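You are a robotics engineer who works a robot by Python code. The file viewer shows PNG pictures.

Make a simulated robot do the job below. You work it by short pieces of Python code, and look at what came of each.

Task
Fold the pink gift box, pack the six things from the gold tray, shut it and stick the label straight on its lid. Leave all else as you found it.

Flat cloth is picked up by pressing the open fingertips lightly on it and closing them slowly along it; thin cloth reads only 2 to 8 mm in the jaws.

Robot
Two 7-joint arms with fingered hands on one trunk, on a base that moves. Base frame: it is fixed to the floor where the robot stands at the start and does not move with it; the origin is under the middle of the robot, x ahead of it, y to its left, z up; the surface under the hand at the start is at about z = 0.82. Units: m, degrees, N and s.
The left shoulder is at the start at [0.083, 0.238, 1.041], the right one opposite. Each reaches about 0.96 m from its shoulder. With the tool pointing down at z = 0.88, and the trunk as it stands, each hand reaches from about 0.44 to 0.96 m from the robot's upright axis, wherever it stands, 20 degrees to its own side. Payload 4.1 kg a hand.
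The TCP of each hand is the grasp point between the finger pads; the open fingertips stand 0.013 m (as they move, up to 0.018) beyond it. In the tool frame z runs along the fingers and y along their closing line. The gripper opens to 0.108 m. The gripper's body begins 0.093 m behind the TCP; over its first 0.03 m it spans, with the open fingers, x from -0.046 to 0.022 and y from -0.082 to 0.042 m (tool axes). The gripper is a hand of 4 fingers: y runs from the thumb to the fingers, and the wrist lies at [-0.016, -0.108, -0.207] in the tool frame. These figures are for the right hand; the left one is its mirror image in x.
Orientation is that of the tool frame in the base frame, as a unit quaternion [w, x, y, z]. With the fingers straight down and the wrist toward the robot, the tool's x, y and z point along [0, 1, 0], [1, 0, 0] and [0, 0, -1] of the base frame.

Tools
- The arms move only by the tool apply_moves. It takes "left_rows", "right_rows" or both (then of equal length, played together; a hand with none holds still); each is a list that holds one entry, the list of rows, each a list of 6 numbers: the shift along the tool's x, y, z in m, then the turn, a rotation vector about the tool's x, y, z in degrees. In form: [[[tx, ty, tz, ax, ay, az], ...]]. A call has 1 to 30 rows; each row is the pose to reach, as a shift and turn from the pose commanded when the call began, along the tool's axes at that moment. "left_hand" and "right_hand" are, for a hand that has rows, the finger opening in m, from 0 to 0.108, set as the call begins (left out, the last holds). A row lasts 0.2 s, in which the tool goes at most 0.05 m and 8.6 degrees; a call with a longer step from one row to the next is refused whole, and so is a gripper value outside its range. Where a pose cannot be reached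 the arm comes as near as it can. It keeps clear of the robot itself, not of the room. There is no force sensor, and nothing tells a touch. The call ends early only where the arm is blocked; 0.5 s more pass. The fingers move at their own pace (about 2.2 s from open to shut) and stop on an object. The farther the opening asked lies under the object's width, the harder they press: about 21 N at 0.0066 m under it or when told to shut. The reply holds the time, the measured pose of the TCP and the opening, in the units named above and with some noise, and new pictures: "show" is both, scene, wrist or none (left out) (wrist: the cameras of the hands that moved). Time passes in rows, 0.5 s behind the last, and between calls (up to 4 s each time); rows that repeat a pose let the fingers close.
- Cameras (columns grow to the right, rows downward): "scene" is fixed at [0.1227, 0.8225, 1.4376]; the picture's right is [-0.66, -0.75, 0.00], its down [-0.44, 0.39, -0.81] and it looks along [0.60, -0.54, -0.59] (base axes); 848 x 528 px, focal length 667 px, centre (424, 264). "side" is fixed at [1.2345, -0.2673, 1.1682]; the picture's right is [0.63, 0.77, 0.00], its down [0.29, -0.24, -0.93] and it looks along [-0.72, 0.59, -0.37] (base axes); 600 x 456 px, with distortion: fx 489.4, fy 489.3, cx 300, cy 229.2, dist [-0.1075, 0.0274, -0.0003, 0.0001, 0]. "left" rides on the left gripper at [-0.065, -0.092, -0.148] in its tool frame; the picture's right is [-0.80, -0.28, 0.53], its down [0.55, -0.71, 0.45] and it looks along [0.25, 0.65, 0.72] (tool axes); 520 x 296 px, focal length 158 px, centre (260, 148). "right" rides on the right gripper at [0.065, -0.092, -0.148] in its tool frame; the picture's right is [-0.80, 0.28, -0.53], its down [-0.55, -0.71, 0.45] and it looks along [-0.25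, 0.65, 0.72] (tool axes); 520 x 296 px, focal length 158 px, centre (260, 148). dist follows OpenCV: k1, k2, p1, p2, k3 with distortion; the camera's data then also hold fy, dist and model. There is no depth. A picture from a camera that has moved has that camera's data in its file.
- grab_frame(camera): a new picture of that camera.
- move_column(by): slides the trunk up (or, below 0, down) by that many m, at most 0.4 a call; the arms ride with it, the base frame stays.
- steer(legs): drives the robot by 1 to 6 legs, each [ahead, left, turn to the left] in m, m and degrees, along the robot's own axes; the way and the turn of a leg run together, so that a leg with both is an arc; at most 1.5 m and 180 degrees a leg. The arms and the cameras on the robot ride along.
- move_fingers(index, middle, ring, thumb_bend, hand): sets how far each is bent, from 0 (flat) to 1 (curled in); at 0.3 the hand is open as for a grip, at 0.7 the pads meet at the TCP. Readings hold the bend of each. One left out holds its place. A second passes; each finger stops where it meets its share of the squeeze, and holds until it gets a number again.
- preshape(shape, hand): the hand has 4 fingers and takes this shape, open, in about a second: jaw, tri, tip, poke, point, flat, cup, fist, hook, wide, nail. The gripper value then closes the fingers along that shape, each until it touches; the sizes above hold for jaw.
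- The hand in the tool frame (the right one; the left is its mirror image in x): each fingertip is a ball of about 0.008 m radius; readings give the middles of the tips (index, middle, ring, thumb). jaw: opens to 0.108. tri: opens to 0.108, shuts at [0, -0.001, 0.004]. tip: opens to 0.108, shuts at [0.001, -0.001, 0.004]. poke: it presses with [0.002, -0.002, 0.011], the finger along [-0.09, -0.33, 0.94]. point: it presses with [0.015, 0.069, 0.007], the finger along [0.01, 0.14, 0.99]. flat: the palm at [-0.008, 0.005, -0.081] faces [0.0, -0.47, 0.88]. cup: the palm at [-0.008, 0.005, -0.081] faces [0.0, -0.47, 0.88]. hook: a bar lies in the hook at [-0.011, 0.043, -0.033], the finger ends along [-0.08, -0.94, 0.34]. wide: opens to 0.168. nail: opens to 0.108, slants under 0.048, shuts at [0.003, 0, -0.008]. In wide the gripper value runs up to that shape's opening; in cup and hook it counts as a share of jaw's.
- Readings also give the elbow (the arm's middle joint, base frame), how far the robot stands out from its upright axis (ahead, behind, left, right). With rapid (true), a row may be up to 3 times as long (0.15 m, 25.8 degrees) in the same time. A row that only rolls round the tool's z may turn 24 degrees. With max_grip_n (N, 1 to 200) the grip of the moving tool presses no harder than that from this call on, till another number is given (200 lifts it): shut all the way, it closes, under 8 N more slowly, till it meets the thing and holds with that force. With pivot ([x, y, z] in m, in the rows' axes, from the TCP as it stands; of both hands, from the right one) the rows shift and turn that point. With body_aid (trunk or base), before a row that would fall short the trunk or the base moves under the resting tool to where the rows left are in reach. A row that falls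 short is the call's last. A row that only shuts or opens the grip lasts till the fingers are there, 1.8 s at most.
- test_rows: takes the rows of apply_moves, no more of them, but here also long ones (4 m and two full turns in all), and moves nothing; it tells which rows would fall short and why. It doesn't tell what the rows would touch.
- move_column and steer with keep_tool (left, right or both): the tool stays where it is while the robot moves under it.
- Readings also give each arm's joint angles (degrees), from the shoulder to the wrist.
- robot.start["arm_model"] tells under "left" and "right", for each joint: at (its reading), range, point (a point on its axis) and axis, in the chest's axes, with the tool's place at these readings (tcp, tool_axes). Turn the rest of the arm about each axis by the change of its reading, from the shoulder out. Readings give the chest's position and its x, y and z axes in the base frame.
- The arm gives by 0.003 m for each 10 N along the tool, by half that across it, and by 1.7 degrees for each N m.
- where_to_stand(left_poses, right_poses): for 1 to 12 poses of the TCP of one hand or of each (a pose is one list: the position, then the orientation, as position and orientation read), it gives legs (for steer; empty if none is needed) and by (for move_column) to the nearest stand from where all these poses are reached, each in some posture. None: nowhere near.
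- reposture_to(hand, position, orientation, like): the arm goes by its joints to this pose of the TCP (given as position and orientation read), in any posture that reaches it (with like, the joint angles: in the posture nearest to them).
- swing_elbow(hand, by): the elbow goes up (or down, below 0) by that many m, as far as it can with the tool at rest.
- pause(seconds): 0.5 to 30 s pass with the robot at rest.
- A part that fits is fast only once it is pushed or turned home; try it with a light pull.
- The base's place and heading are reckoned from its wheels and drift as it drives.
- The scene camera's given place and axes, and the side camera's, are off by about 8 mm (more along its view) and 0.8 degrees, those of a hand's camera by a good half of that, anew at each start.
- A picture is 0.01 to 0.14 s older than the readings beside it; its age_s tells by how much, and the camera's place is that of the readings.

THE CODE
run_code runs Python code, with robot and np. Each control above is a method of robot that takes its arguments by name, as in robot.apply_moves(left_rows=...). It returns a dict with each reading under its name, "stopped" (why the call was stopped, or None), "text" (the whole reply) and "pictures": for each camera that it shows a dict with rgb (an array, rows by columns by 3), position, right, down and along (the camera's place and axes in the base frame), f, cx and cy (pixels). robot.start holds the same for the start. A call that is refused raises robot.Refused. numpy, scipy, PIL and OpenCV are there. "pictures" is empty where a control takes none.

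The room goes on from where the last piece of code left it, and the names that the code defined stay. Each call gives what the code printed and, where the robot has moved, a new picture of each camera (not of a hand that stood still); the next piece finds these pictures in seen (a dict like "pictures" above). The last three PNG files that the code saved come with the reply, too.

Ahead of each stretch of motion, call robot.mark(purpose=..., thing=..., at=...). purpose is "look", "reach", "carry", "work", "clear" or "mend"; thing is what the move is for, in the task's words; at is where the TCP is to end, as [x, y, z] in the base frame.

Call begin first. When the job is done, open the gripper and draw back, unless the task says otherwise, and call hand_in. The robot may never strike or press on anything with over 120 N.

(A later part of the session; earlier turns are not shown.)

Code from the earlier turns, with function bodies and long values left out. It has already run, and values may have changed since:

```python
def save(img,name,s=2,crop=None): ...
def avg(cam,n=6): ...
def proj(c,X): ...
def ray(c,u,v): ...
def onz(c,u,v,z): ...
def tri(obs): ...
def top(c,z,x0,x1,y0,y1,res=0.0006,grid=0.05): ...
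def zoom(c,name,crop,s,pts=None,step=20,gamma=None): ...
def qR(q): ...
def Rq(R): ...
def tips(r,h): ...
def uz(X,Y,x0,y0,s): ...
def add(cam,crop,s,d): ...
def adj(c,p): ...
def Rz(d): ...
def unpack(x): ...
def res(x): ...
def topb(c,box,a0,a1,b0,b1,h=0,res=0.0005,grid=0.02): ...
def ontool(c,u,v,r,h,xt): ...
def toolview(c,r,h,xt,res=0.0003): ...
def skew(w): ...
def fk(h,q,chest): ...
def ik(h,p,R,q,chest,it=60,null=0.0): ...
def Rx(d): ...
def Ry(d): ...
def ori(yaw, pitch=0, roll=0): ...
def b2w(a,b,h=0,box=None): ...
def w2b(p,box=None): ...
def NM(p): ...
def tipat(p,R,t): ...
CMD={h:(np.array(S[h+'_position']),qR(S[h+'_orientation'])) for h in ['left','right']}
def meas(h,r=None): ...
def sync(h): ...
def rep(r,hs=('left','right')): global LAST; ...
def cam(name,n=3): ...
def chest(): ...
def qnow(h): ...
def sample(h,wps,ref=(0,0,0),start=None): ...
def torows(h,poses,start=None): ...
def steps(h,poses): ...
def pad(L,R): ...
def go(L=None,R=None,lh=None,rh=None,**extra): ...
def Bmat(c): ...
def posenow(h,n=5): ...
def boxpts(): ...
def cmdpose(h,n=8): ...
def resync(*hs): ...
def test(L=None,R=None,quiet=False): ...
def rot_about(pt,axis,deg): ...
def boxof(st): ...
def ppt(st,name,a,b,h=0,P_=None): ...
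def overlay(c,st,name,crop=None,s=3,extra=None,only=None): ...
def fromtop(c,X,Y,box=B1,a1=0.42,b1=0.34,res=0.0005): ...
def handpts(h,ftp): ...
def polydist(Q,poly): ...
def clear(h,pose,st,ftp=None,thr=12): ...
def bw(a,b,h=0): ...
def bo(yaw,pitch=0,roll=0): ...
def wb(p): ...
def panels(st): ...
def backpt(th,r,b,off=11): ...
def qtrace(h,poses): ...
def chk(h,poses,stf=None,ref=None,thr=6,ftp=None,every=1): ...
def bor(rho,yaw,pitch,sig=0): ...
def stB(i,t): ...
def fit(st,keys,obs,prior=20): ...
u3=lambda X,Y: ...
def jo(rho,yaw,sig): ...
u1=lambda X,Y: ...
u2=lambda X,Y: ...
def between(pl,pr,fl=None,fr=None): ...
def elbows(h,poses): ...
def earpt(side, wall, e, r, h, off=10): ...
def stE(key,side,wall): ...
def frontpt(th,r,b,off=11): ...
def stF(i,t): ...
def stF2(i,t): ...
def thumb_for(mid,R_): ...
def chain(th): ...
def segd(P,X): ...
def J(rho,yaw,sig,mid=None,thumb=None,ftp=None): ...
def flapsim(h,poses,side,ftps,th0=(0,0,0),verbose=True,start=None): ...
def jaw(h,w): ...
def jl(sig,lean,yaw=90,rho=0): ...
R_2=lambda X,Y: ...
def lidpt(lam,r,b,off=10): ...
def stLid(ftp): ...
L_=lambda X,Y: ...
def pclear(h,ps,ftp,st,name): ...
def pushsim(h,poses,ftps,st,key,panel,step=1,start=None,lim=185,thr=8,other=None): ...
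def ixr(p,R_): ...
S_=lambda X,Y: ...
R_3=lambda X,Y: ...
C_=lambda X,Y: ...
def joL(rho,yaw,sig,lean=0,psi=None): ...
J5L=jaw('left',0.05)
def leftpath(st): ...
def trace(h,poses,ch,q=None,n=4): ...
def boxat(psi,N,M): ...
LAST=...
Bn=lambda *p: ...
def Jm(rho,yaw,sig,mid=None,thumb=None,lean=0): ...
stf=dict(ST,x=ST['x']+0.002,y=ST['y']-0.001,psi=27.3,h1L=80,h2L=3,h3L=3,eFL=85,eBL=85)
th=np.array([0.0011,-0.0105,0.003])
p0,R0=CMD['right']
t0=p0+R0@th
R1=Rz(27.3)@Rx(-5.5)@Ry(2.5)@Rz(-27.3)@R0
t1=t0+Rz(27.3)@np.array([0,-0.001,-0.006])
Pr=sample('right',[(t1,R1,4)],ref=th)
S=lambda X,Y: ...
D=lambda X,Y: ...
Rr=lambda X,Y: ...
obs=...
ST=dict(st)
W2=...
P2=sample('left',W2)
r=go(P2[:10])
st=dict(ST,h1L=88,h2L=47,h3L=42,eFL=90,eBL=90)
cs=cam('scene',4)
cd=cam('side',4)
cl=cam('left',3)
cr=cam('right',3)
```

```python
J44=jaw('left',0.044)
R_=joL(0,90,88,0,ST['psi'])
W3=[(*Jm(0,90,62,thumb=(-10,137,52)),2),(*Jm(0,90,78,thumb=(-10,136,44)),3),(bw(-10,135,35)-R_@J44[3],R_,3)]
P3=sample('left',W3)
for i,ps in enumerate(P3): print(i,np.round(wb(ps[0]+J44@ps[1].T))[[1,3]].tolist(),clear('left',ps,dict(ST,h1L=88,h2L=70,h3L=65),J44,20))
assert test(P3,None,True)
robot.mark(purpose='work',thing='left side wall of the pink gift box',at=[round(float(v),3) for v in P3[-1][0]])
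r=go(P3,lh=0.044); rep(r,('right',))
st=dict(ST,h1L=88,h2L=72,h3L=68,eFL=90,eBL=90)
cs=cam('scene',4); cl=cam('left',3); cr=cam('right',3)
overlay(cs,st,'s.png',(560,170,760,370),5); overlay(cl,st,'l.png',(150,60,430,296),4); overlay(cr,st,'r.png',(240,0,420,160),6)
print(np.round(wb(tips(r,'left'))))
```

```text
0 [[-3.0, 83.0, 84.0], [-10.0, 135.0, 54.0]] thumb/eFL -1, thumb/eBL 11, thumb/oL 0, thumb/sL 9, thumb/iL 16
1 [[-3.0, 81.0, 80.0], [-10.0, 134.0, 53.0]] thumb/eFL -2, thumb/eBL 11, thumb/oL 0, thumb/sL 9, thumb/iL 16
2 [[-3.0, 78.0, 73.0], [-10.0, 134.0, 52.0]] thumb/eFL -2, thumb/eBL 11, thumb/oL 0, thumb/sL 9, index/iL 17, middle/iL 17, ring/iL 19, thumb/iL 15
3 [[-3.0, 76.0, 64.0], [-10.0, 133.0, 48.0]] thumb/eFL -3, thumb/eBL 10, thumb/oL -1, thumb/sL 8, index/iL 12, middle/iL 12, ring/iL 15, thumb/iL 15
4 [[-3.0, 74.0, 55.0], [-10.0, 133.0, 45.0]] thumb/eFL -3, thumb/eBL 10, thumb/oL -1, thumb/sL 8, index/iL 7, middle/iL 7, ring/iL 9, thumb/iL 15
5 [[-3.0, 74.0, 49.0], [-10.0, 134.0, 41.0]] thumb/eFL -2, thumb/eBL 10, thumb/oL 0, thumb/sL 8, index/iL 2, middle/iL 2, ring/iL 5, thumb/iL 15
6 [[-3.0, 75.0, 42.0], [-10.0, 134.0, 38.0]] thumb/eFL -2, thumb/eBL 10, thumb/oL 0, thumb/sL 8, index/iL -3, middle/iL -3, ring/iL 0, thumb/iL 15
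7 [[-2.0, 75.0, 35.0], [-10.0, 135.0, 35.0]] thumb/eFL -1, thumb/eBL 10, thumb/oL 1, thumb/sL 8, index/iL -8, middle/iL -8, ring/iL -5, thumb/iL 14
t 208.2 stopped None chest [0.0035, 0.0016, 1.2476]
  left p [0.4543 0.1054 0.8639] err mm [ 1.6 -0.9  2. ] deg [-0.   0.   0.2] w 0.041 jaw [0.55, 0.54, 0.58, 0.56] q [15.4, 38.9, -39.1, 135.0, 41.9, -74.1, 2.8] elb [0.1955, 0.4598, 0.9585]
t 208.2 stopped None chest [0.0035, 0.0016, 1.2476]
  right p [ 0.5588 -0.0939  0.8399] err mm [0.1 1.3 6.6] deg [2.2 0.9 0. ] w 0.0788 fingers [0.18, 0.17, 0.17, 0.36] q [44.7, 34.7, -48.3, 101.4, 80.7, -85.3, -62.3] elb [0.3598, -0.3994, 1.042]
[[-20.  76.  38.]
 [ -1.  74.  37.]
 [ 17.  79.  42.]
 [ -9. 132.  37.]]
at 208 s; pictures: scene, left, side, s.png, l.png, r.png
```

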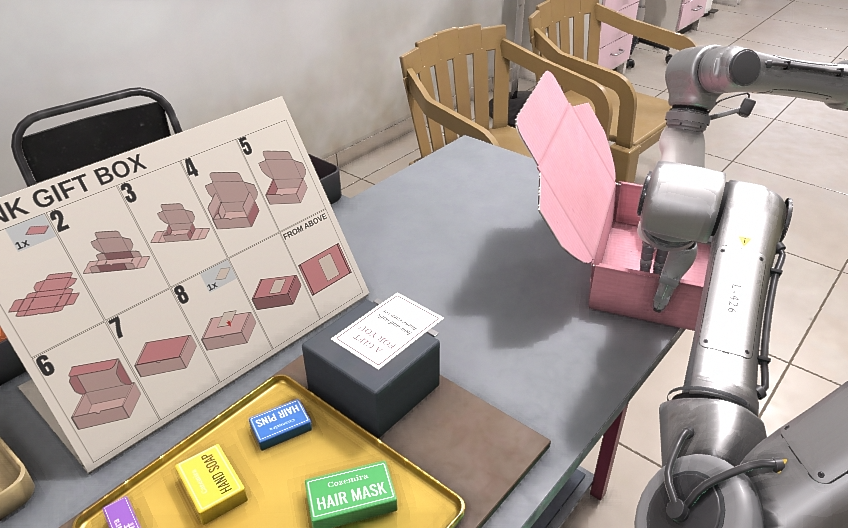

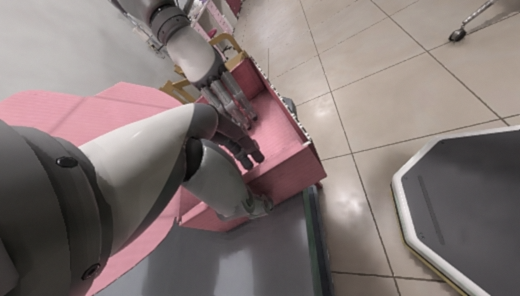

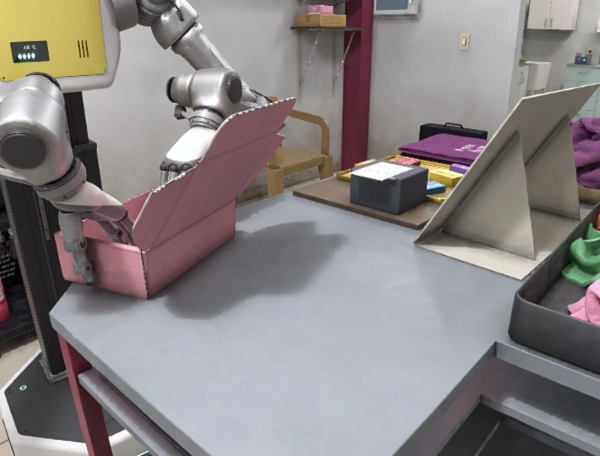

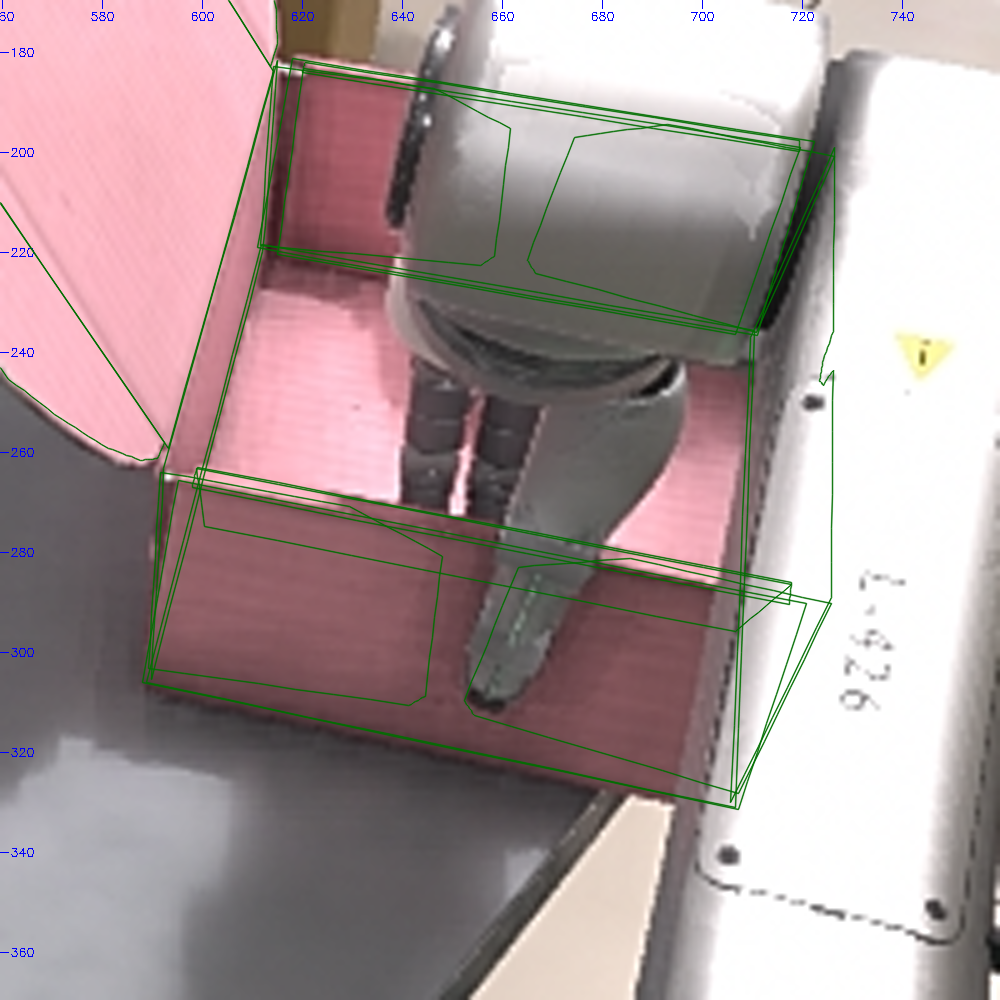

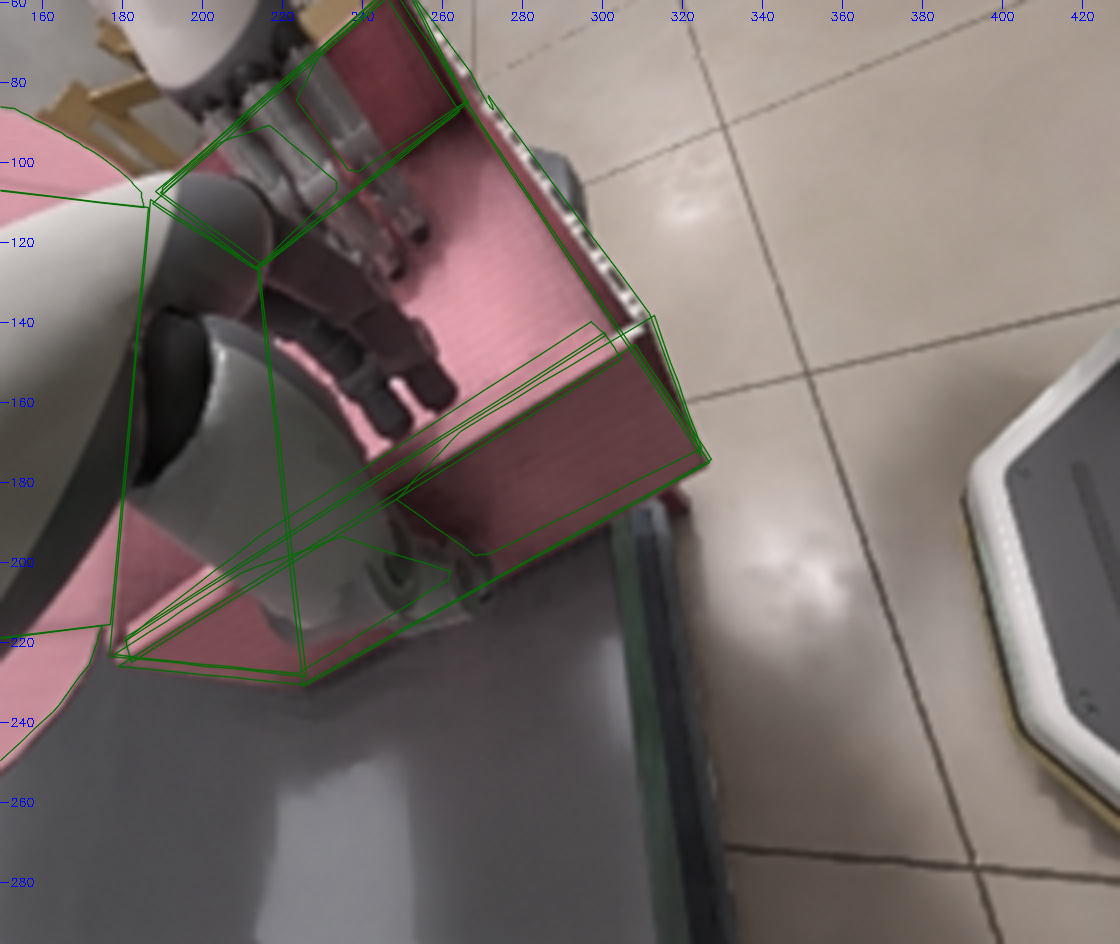

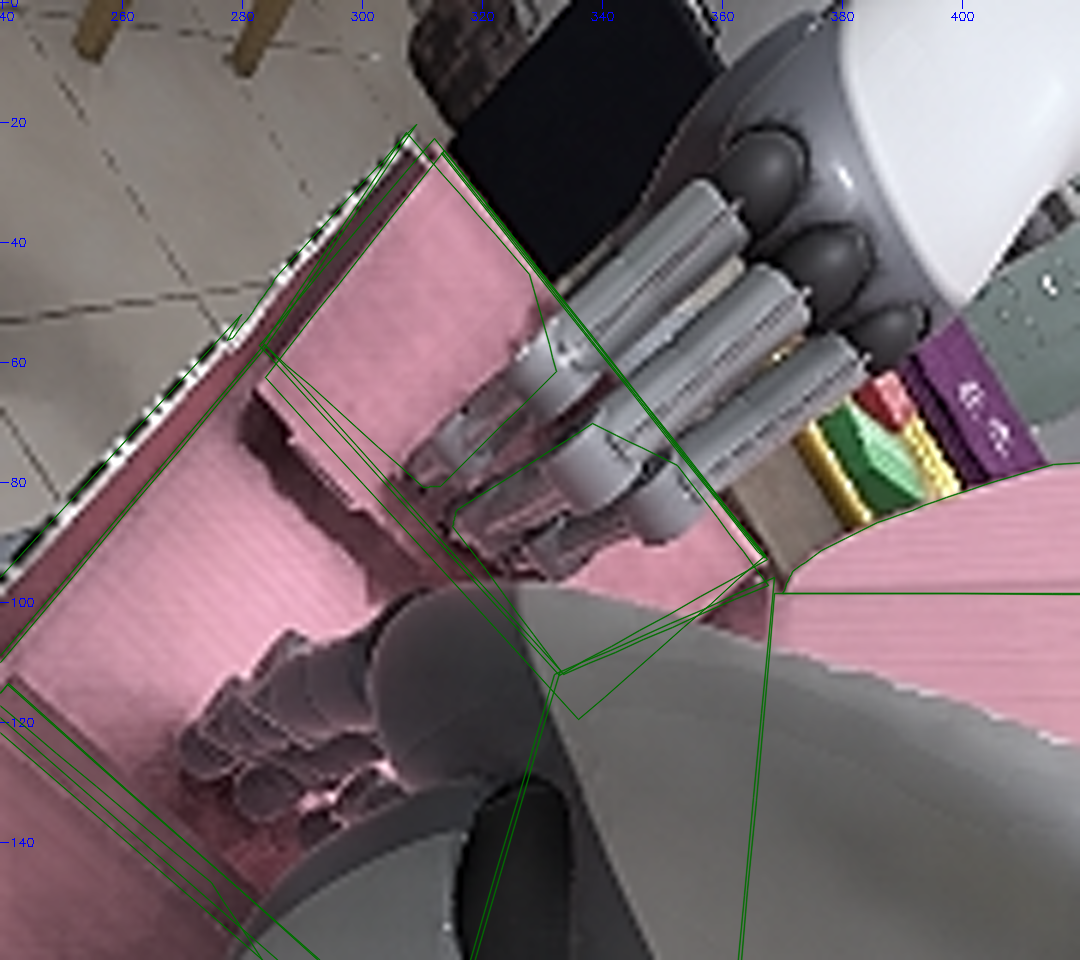

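```python
R_=joL(0,90,90,0,ST['psi']); p0=wb(CMD['left'][0]); print(p0)
P4=sample('left',[(bw(p0[0],119.7,34),R_,8)]); P4+= [P4[-1]]*4
assert test(P4,None,True)
robot.mark(purpose='work',thing='left side wall of the pink gift box',at=[round(float(v),3) for v in P4[-1][0]])
r=go(P4,lh=0.0); rep(r,('right',))
st=dict(ST,h1L=90,h2L=90,h3L=90,eFL=90,eBL=90)
cs=cam('scene',4); cl=cam('left',3); cr=cam('right',3)
overlay(cs,st,'s.png',(560,170,760,370),5); overlay(cl,st,'l.png',(150,60,430,296),4); zoom(cr,'r.png',(240,0,420,160),6)
print(np.round(wb(tips(r,'left'))))
```

```text
[-12.2593 105.3091  38.5384]
t 211.2 stopped None chest [0.0036, 0.0005, 1.2478]
  left p [0.4468 0.12   0.8587] err mm [1.  1.1 1.3] deg [-0.2 -0.2  0.1] w 0.0194 jaw [0.66, 0.65, 0.65, 0.64] q [14.6, 40.1, -38.7, 135.6, 42.3, -75.2, 2.3] elb [0.1889, 0.4636, 0.9597]
t 211.2 stopped None chest [0.0036, 0.0005, 1.2478]
  right p [ 0.5589 -0.0934  0.8402] err mm [0.2 1.8 6.9] deg [2.5 0.9 0.1] w 0.0788 fingers [0.18, 0.17, 0.17, 0.36] q [44.7, 34.7, -48.3, 101.4, 80.8, -85.3, -62.3] elb [0.3598, -0.3994, 1.042]
[[-19. 106.  32.]
 [ -1. 105.  32.]
 [ 18. 104.  36.]
 [-12. 132.  34.]]
at 212 s; pictures: scene, left, side, s.png, l.png, r.png
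```

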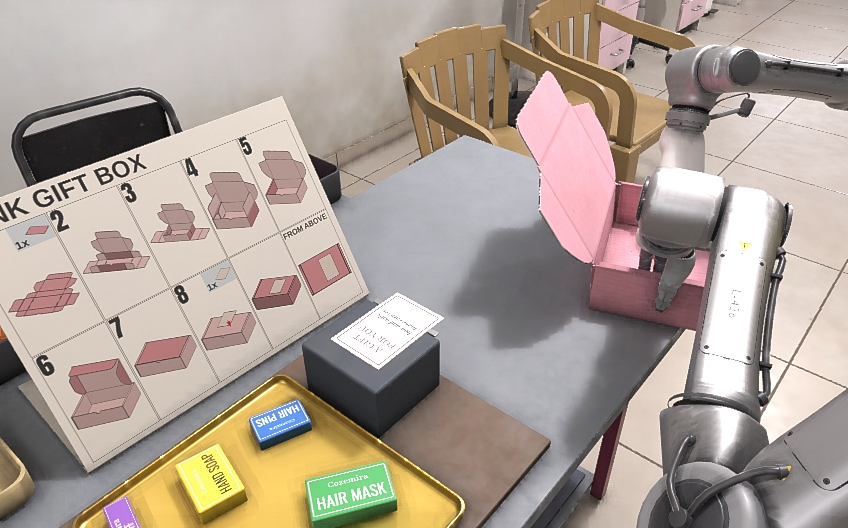

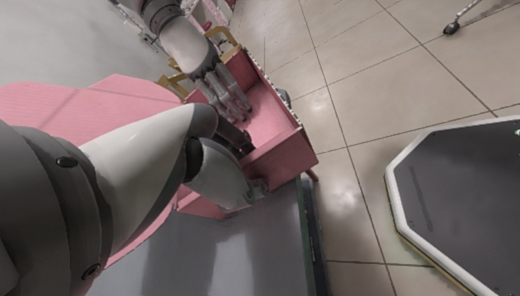

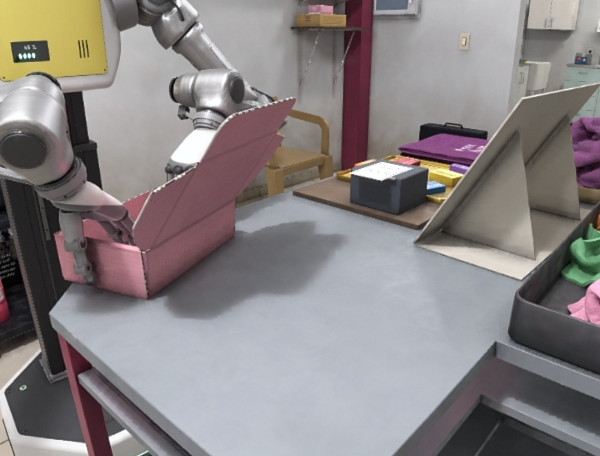

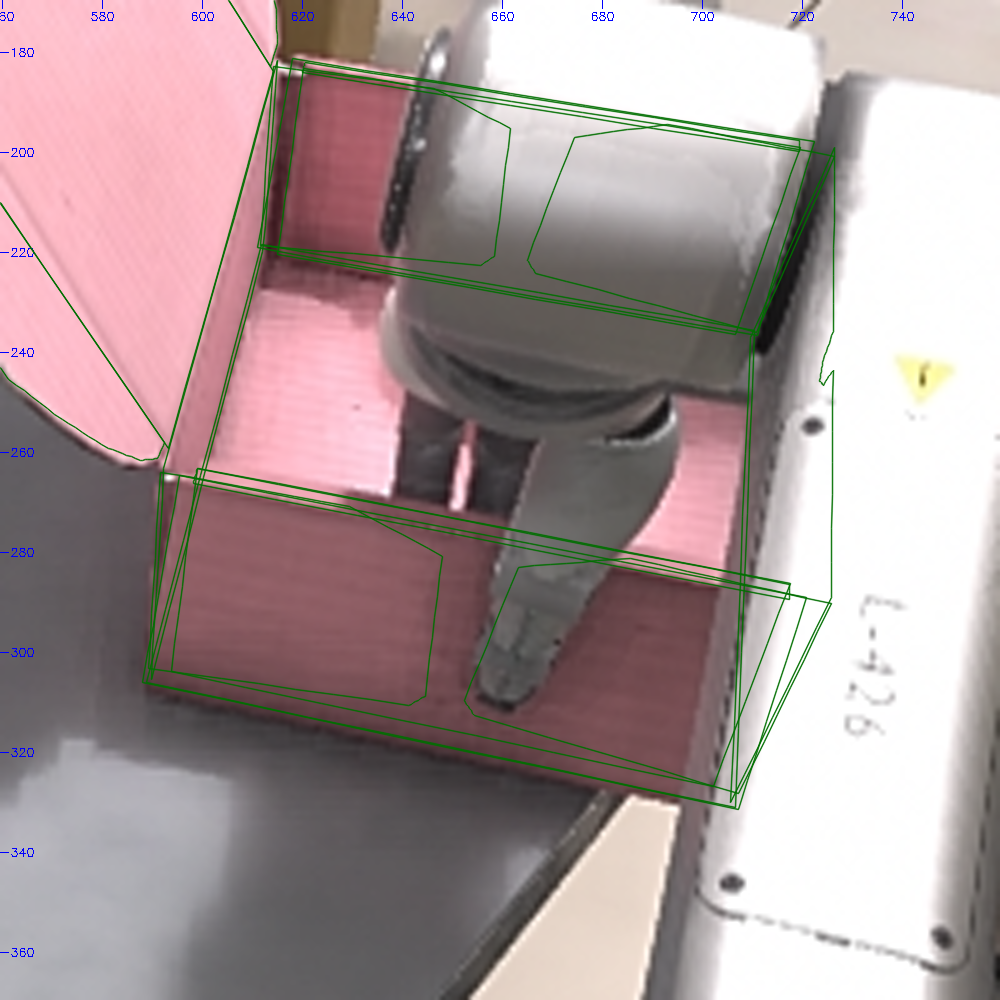

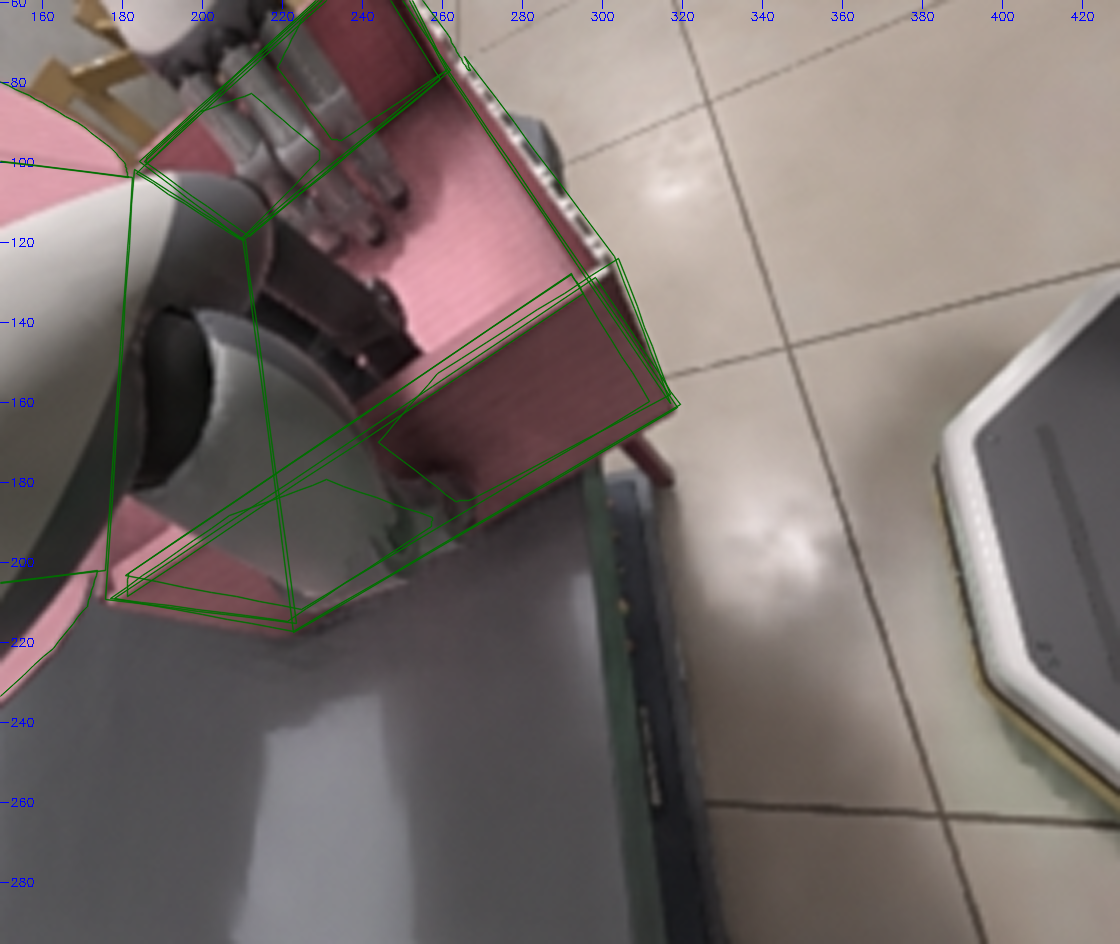

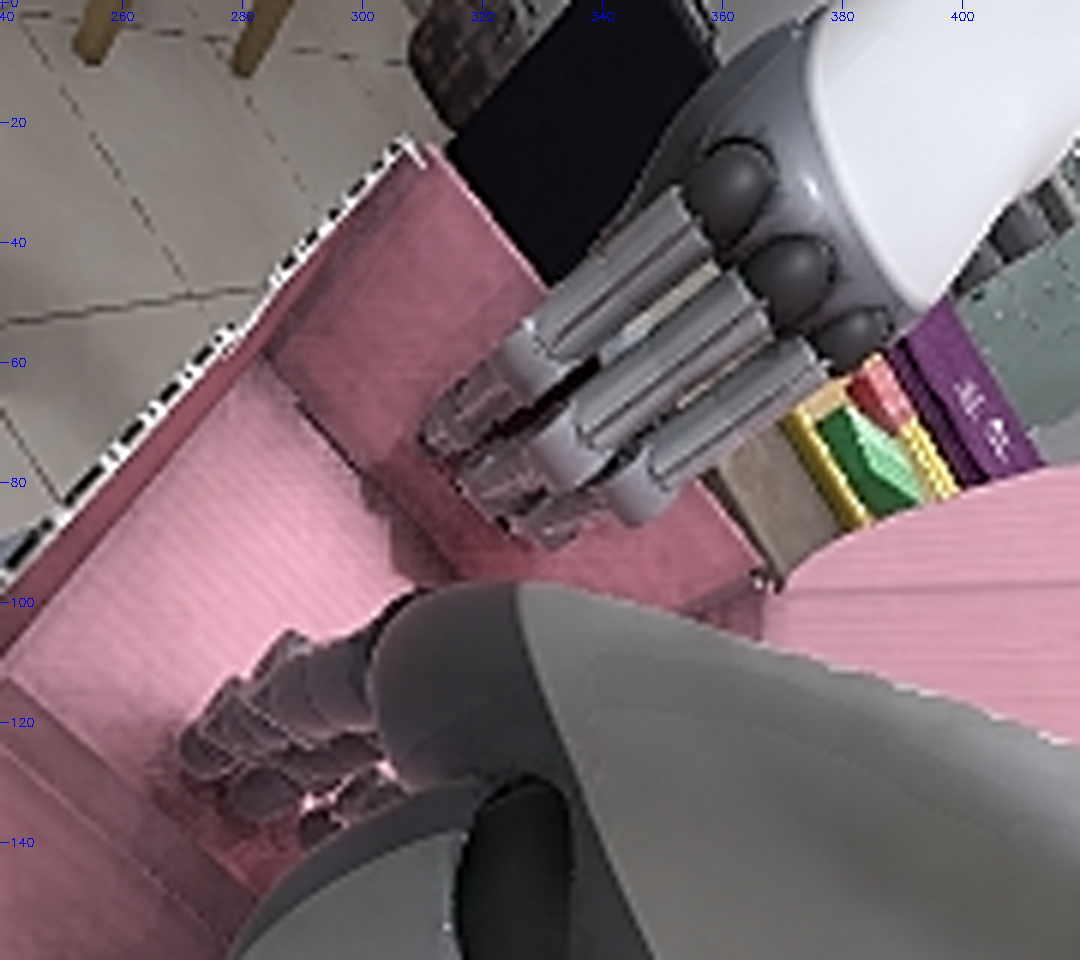

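```python
p,R_=CMD['left']
P5=sample('left',[(p-np.array([0,0,0.004]),R_,4)])
robot.mark(purpose='work',thing='left side wall of the pink gift box',at=[round(float(v),3) for v in P5[-1][0]])
r=go(P5); rep(r,('right',))
cs=cam('scene',4); cl=cam('left',3); cr=cam('right',5)
overlay(cr,st,'r2.png',(260,10,380,130),9,only=['iL','sL','oL']); zoom(cr,'r.png',(260,10,380,130),9)
print(np.round(wb(tips(r,'left')),1))
print(proj(cr,np.array([bw(-58,116.7,0),bw(-25,116.7,0),bw(-58,114,0),bw(-25,114,0)])))
```

```text
t 213.3 stopped None chest [0.0022, 0.001, 1.2485]
  left p [0.4449 0.1198 0.8574] err mm [-0.9  0.9  4. ] deg [-0.2 -0.3  0.2] w 0.0127 jaw [0.7, 0.69, 0.68, 0.64] q [14.5, 40.0, -38.8, 135.4, 42.1, -75.0, 2.2] elb [0.1888, 0.4677, 0.9582]
t 213.3 stopped None chest [0.0022, 0.001, 1.2485]
  right p [ 0.5595 -0.0928  0.8406] err mm [0.8 2.4 7.3] deg [2.3 0.8 0.1] w 0.0794 fingers [0.18, 0.17, 0.17, 0.36] q [44.7, 34.7, -48.3, 101.2, 80.8, -85.3, -62.4] elb [0.3596, -0.4014, 1.0436]
[[-21.4 111.7  30.8]
 [ -3.2 111.   31.4]
 [ 14.6 109.7  34.7]
 [-14.  130.2  33. ]]
[[289.5899  66.3778]
 [300.7329  78.5261]
 [289.1522  66.9739]
 [300.3576  79.1627]]
at 213 s; pictures: scene, side, r2.png, r.png
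```

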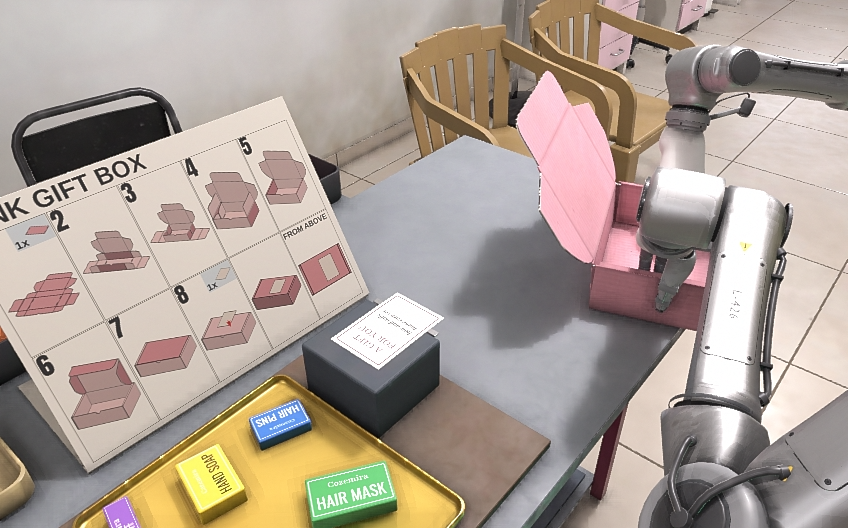

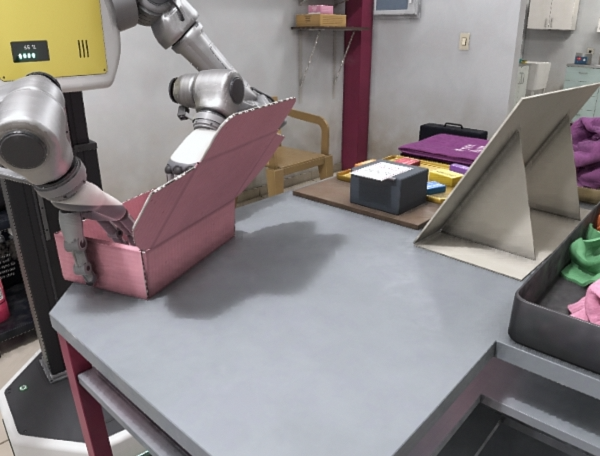

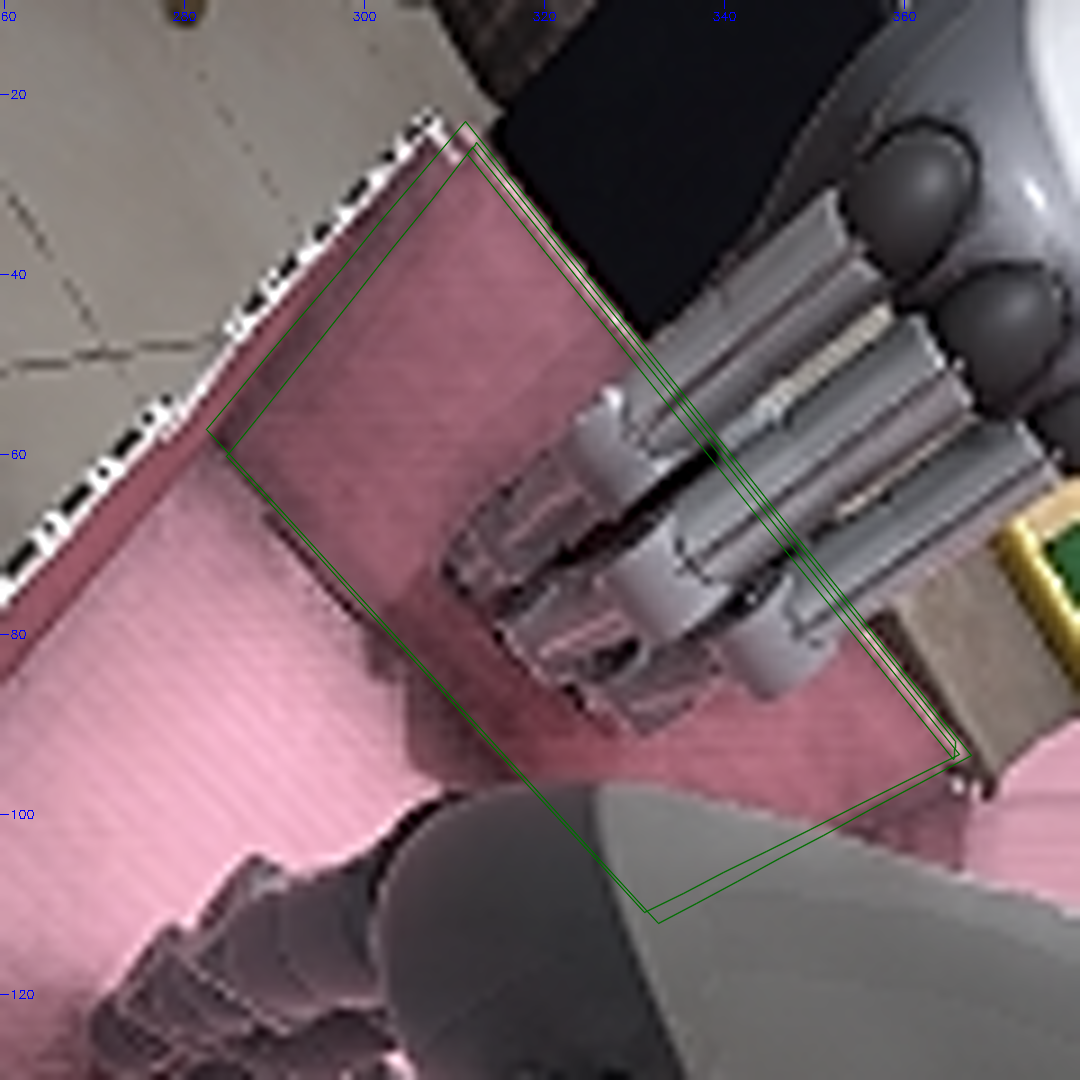

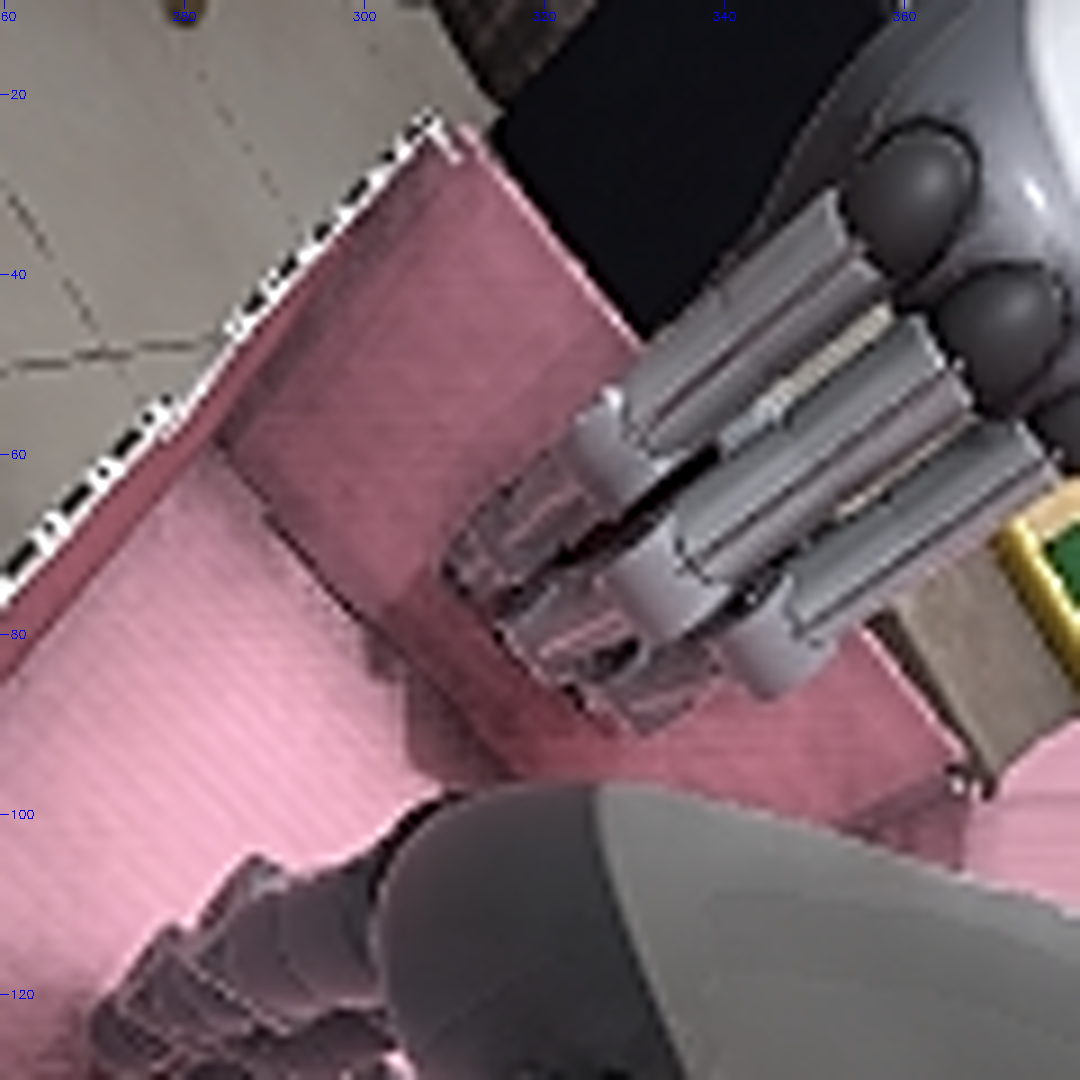

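```python
ST.update(h1L=90,h2L=90,h3L=90,eFL=90,eBL=90)
cs=cam('scene',8); cd=cam('side',10)
zoom(cs,'s.png',(60,350,480,528),3); zoom(cd,'d.png',(320,130,480,230),9,step=10)
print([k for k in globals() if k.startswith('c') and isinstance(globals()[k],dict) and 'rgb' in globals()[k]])
import os; print([f for f in os.listdir('.') if f.endswith('png')][:60])
```

```text
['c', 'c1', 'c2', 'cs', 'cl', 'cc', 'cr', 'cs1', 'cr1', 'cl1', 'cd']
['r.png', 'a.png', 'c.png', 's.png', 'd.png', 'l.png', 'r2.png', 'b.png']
at 213 s; pictures: s.png, d.png
```

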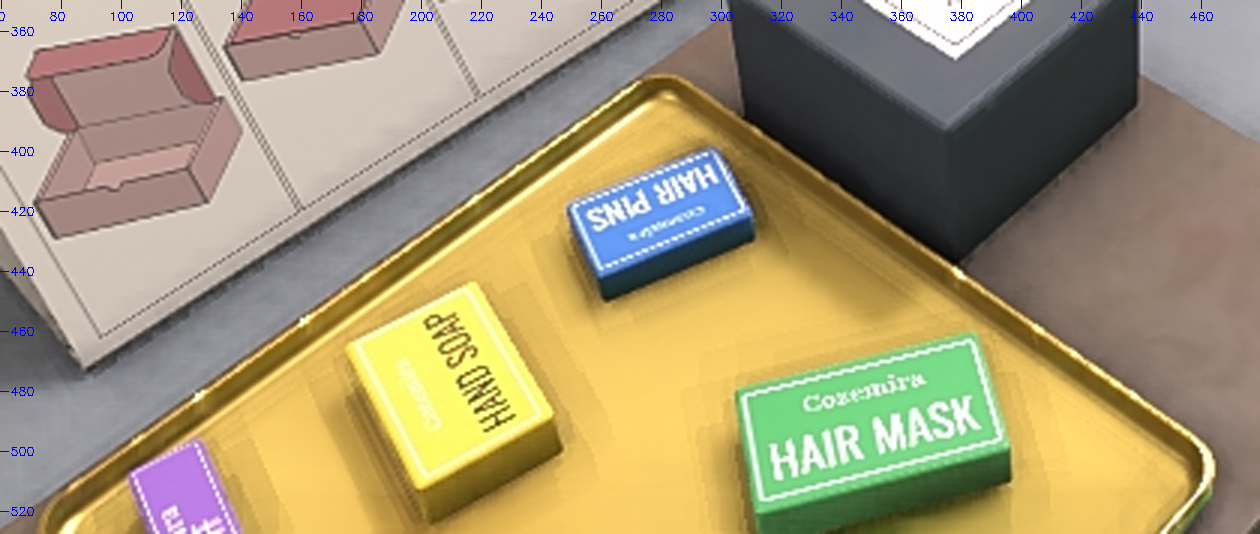

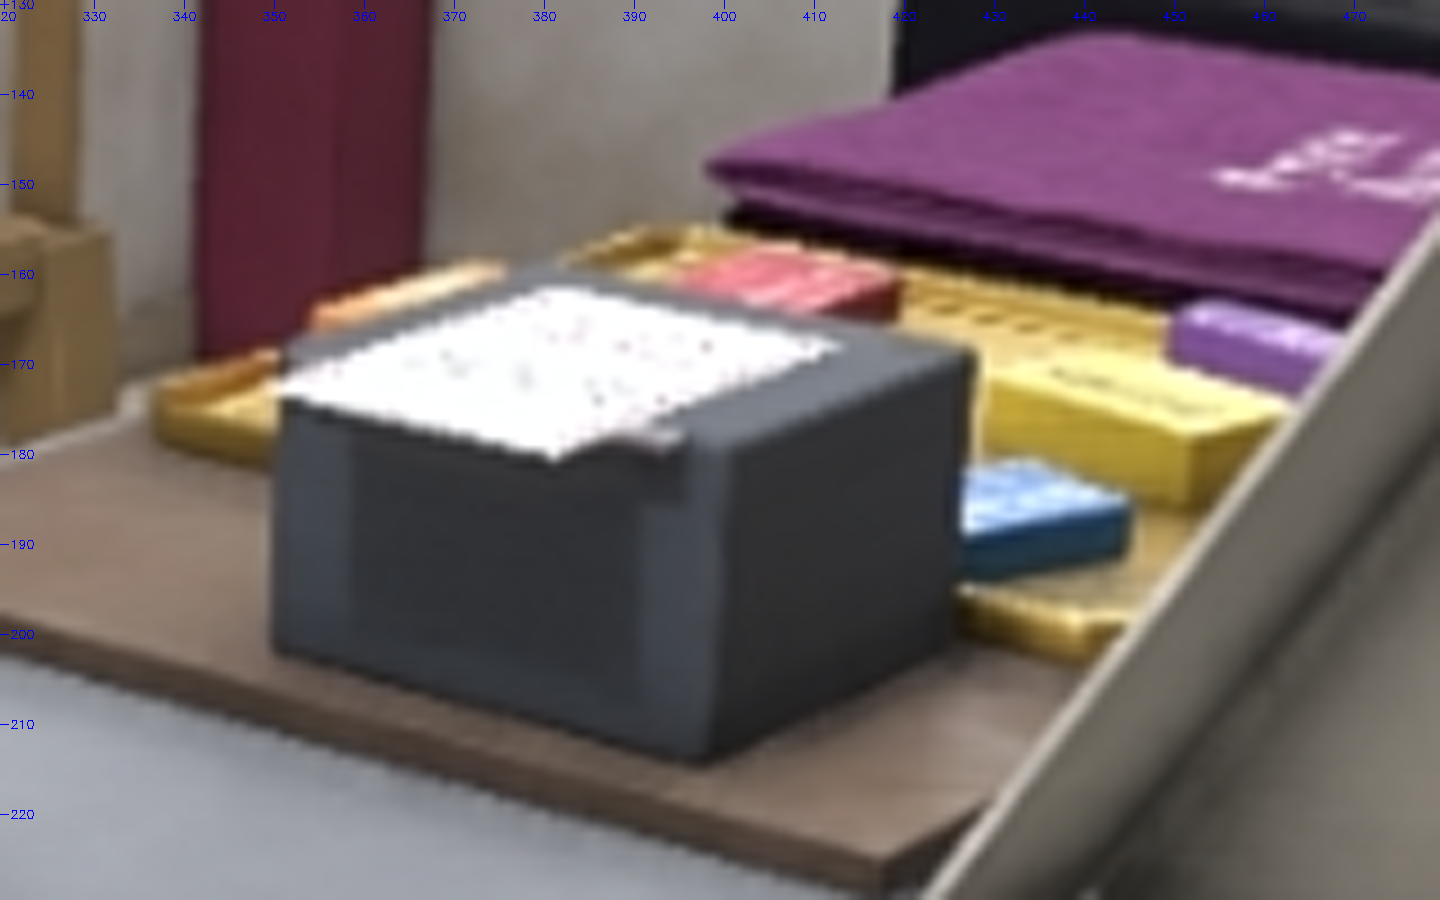

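```python
zoom(cs,'a.png',(170,390,320,528),8,step=10); zoom(cs,'b.png',(295,445,415,528),10,step=10); zoom(cs,'c.png',(295,280,455,445),8,step=10)
```

```text
at 213 s; pictures: a.png, b.png, c.png
```

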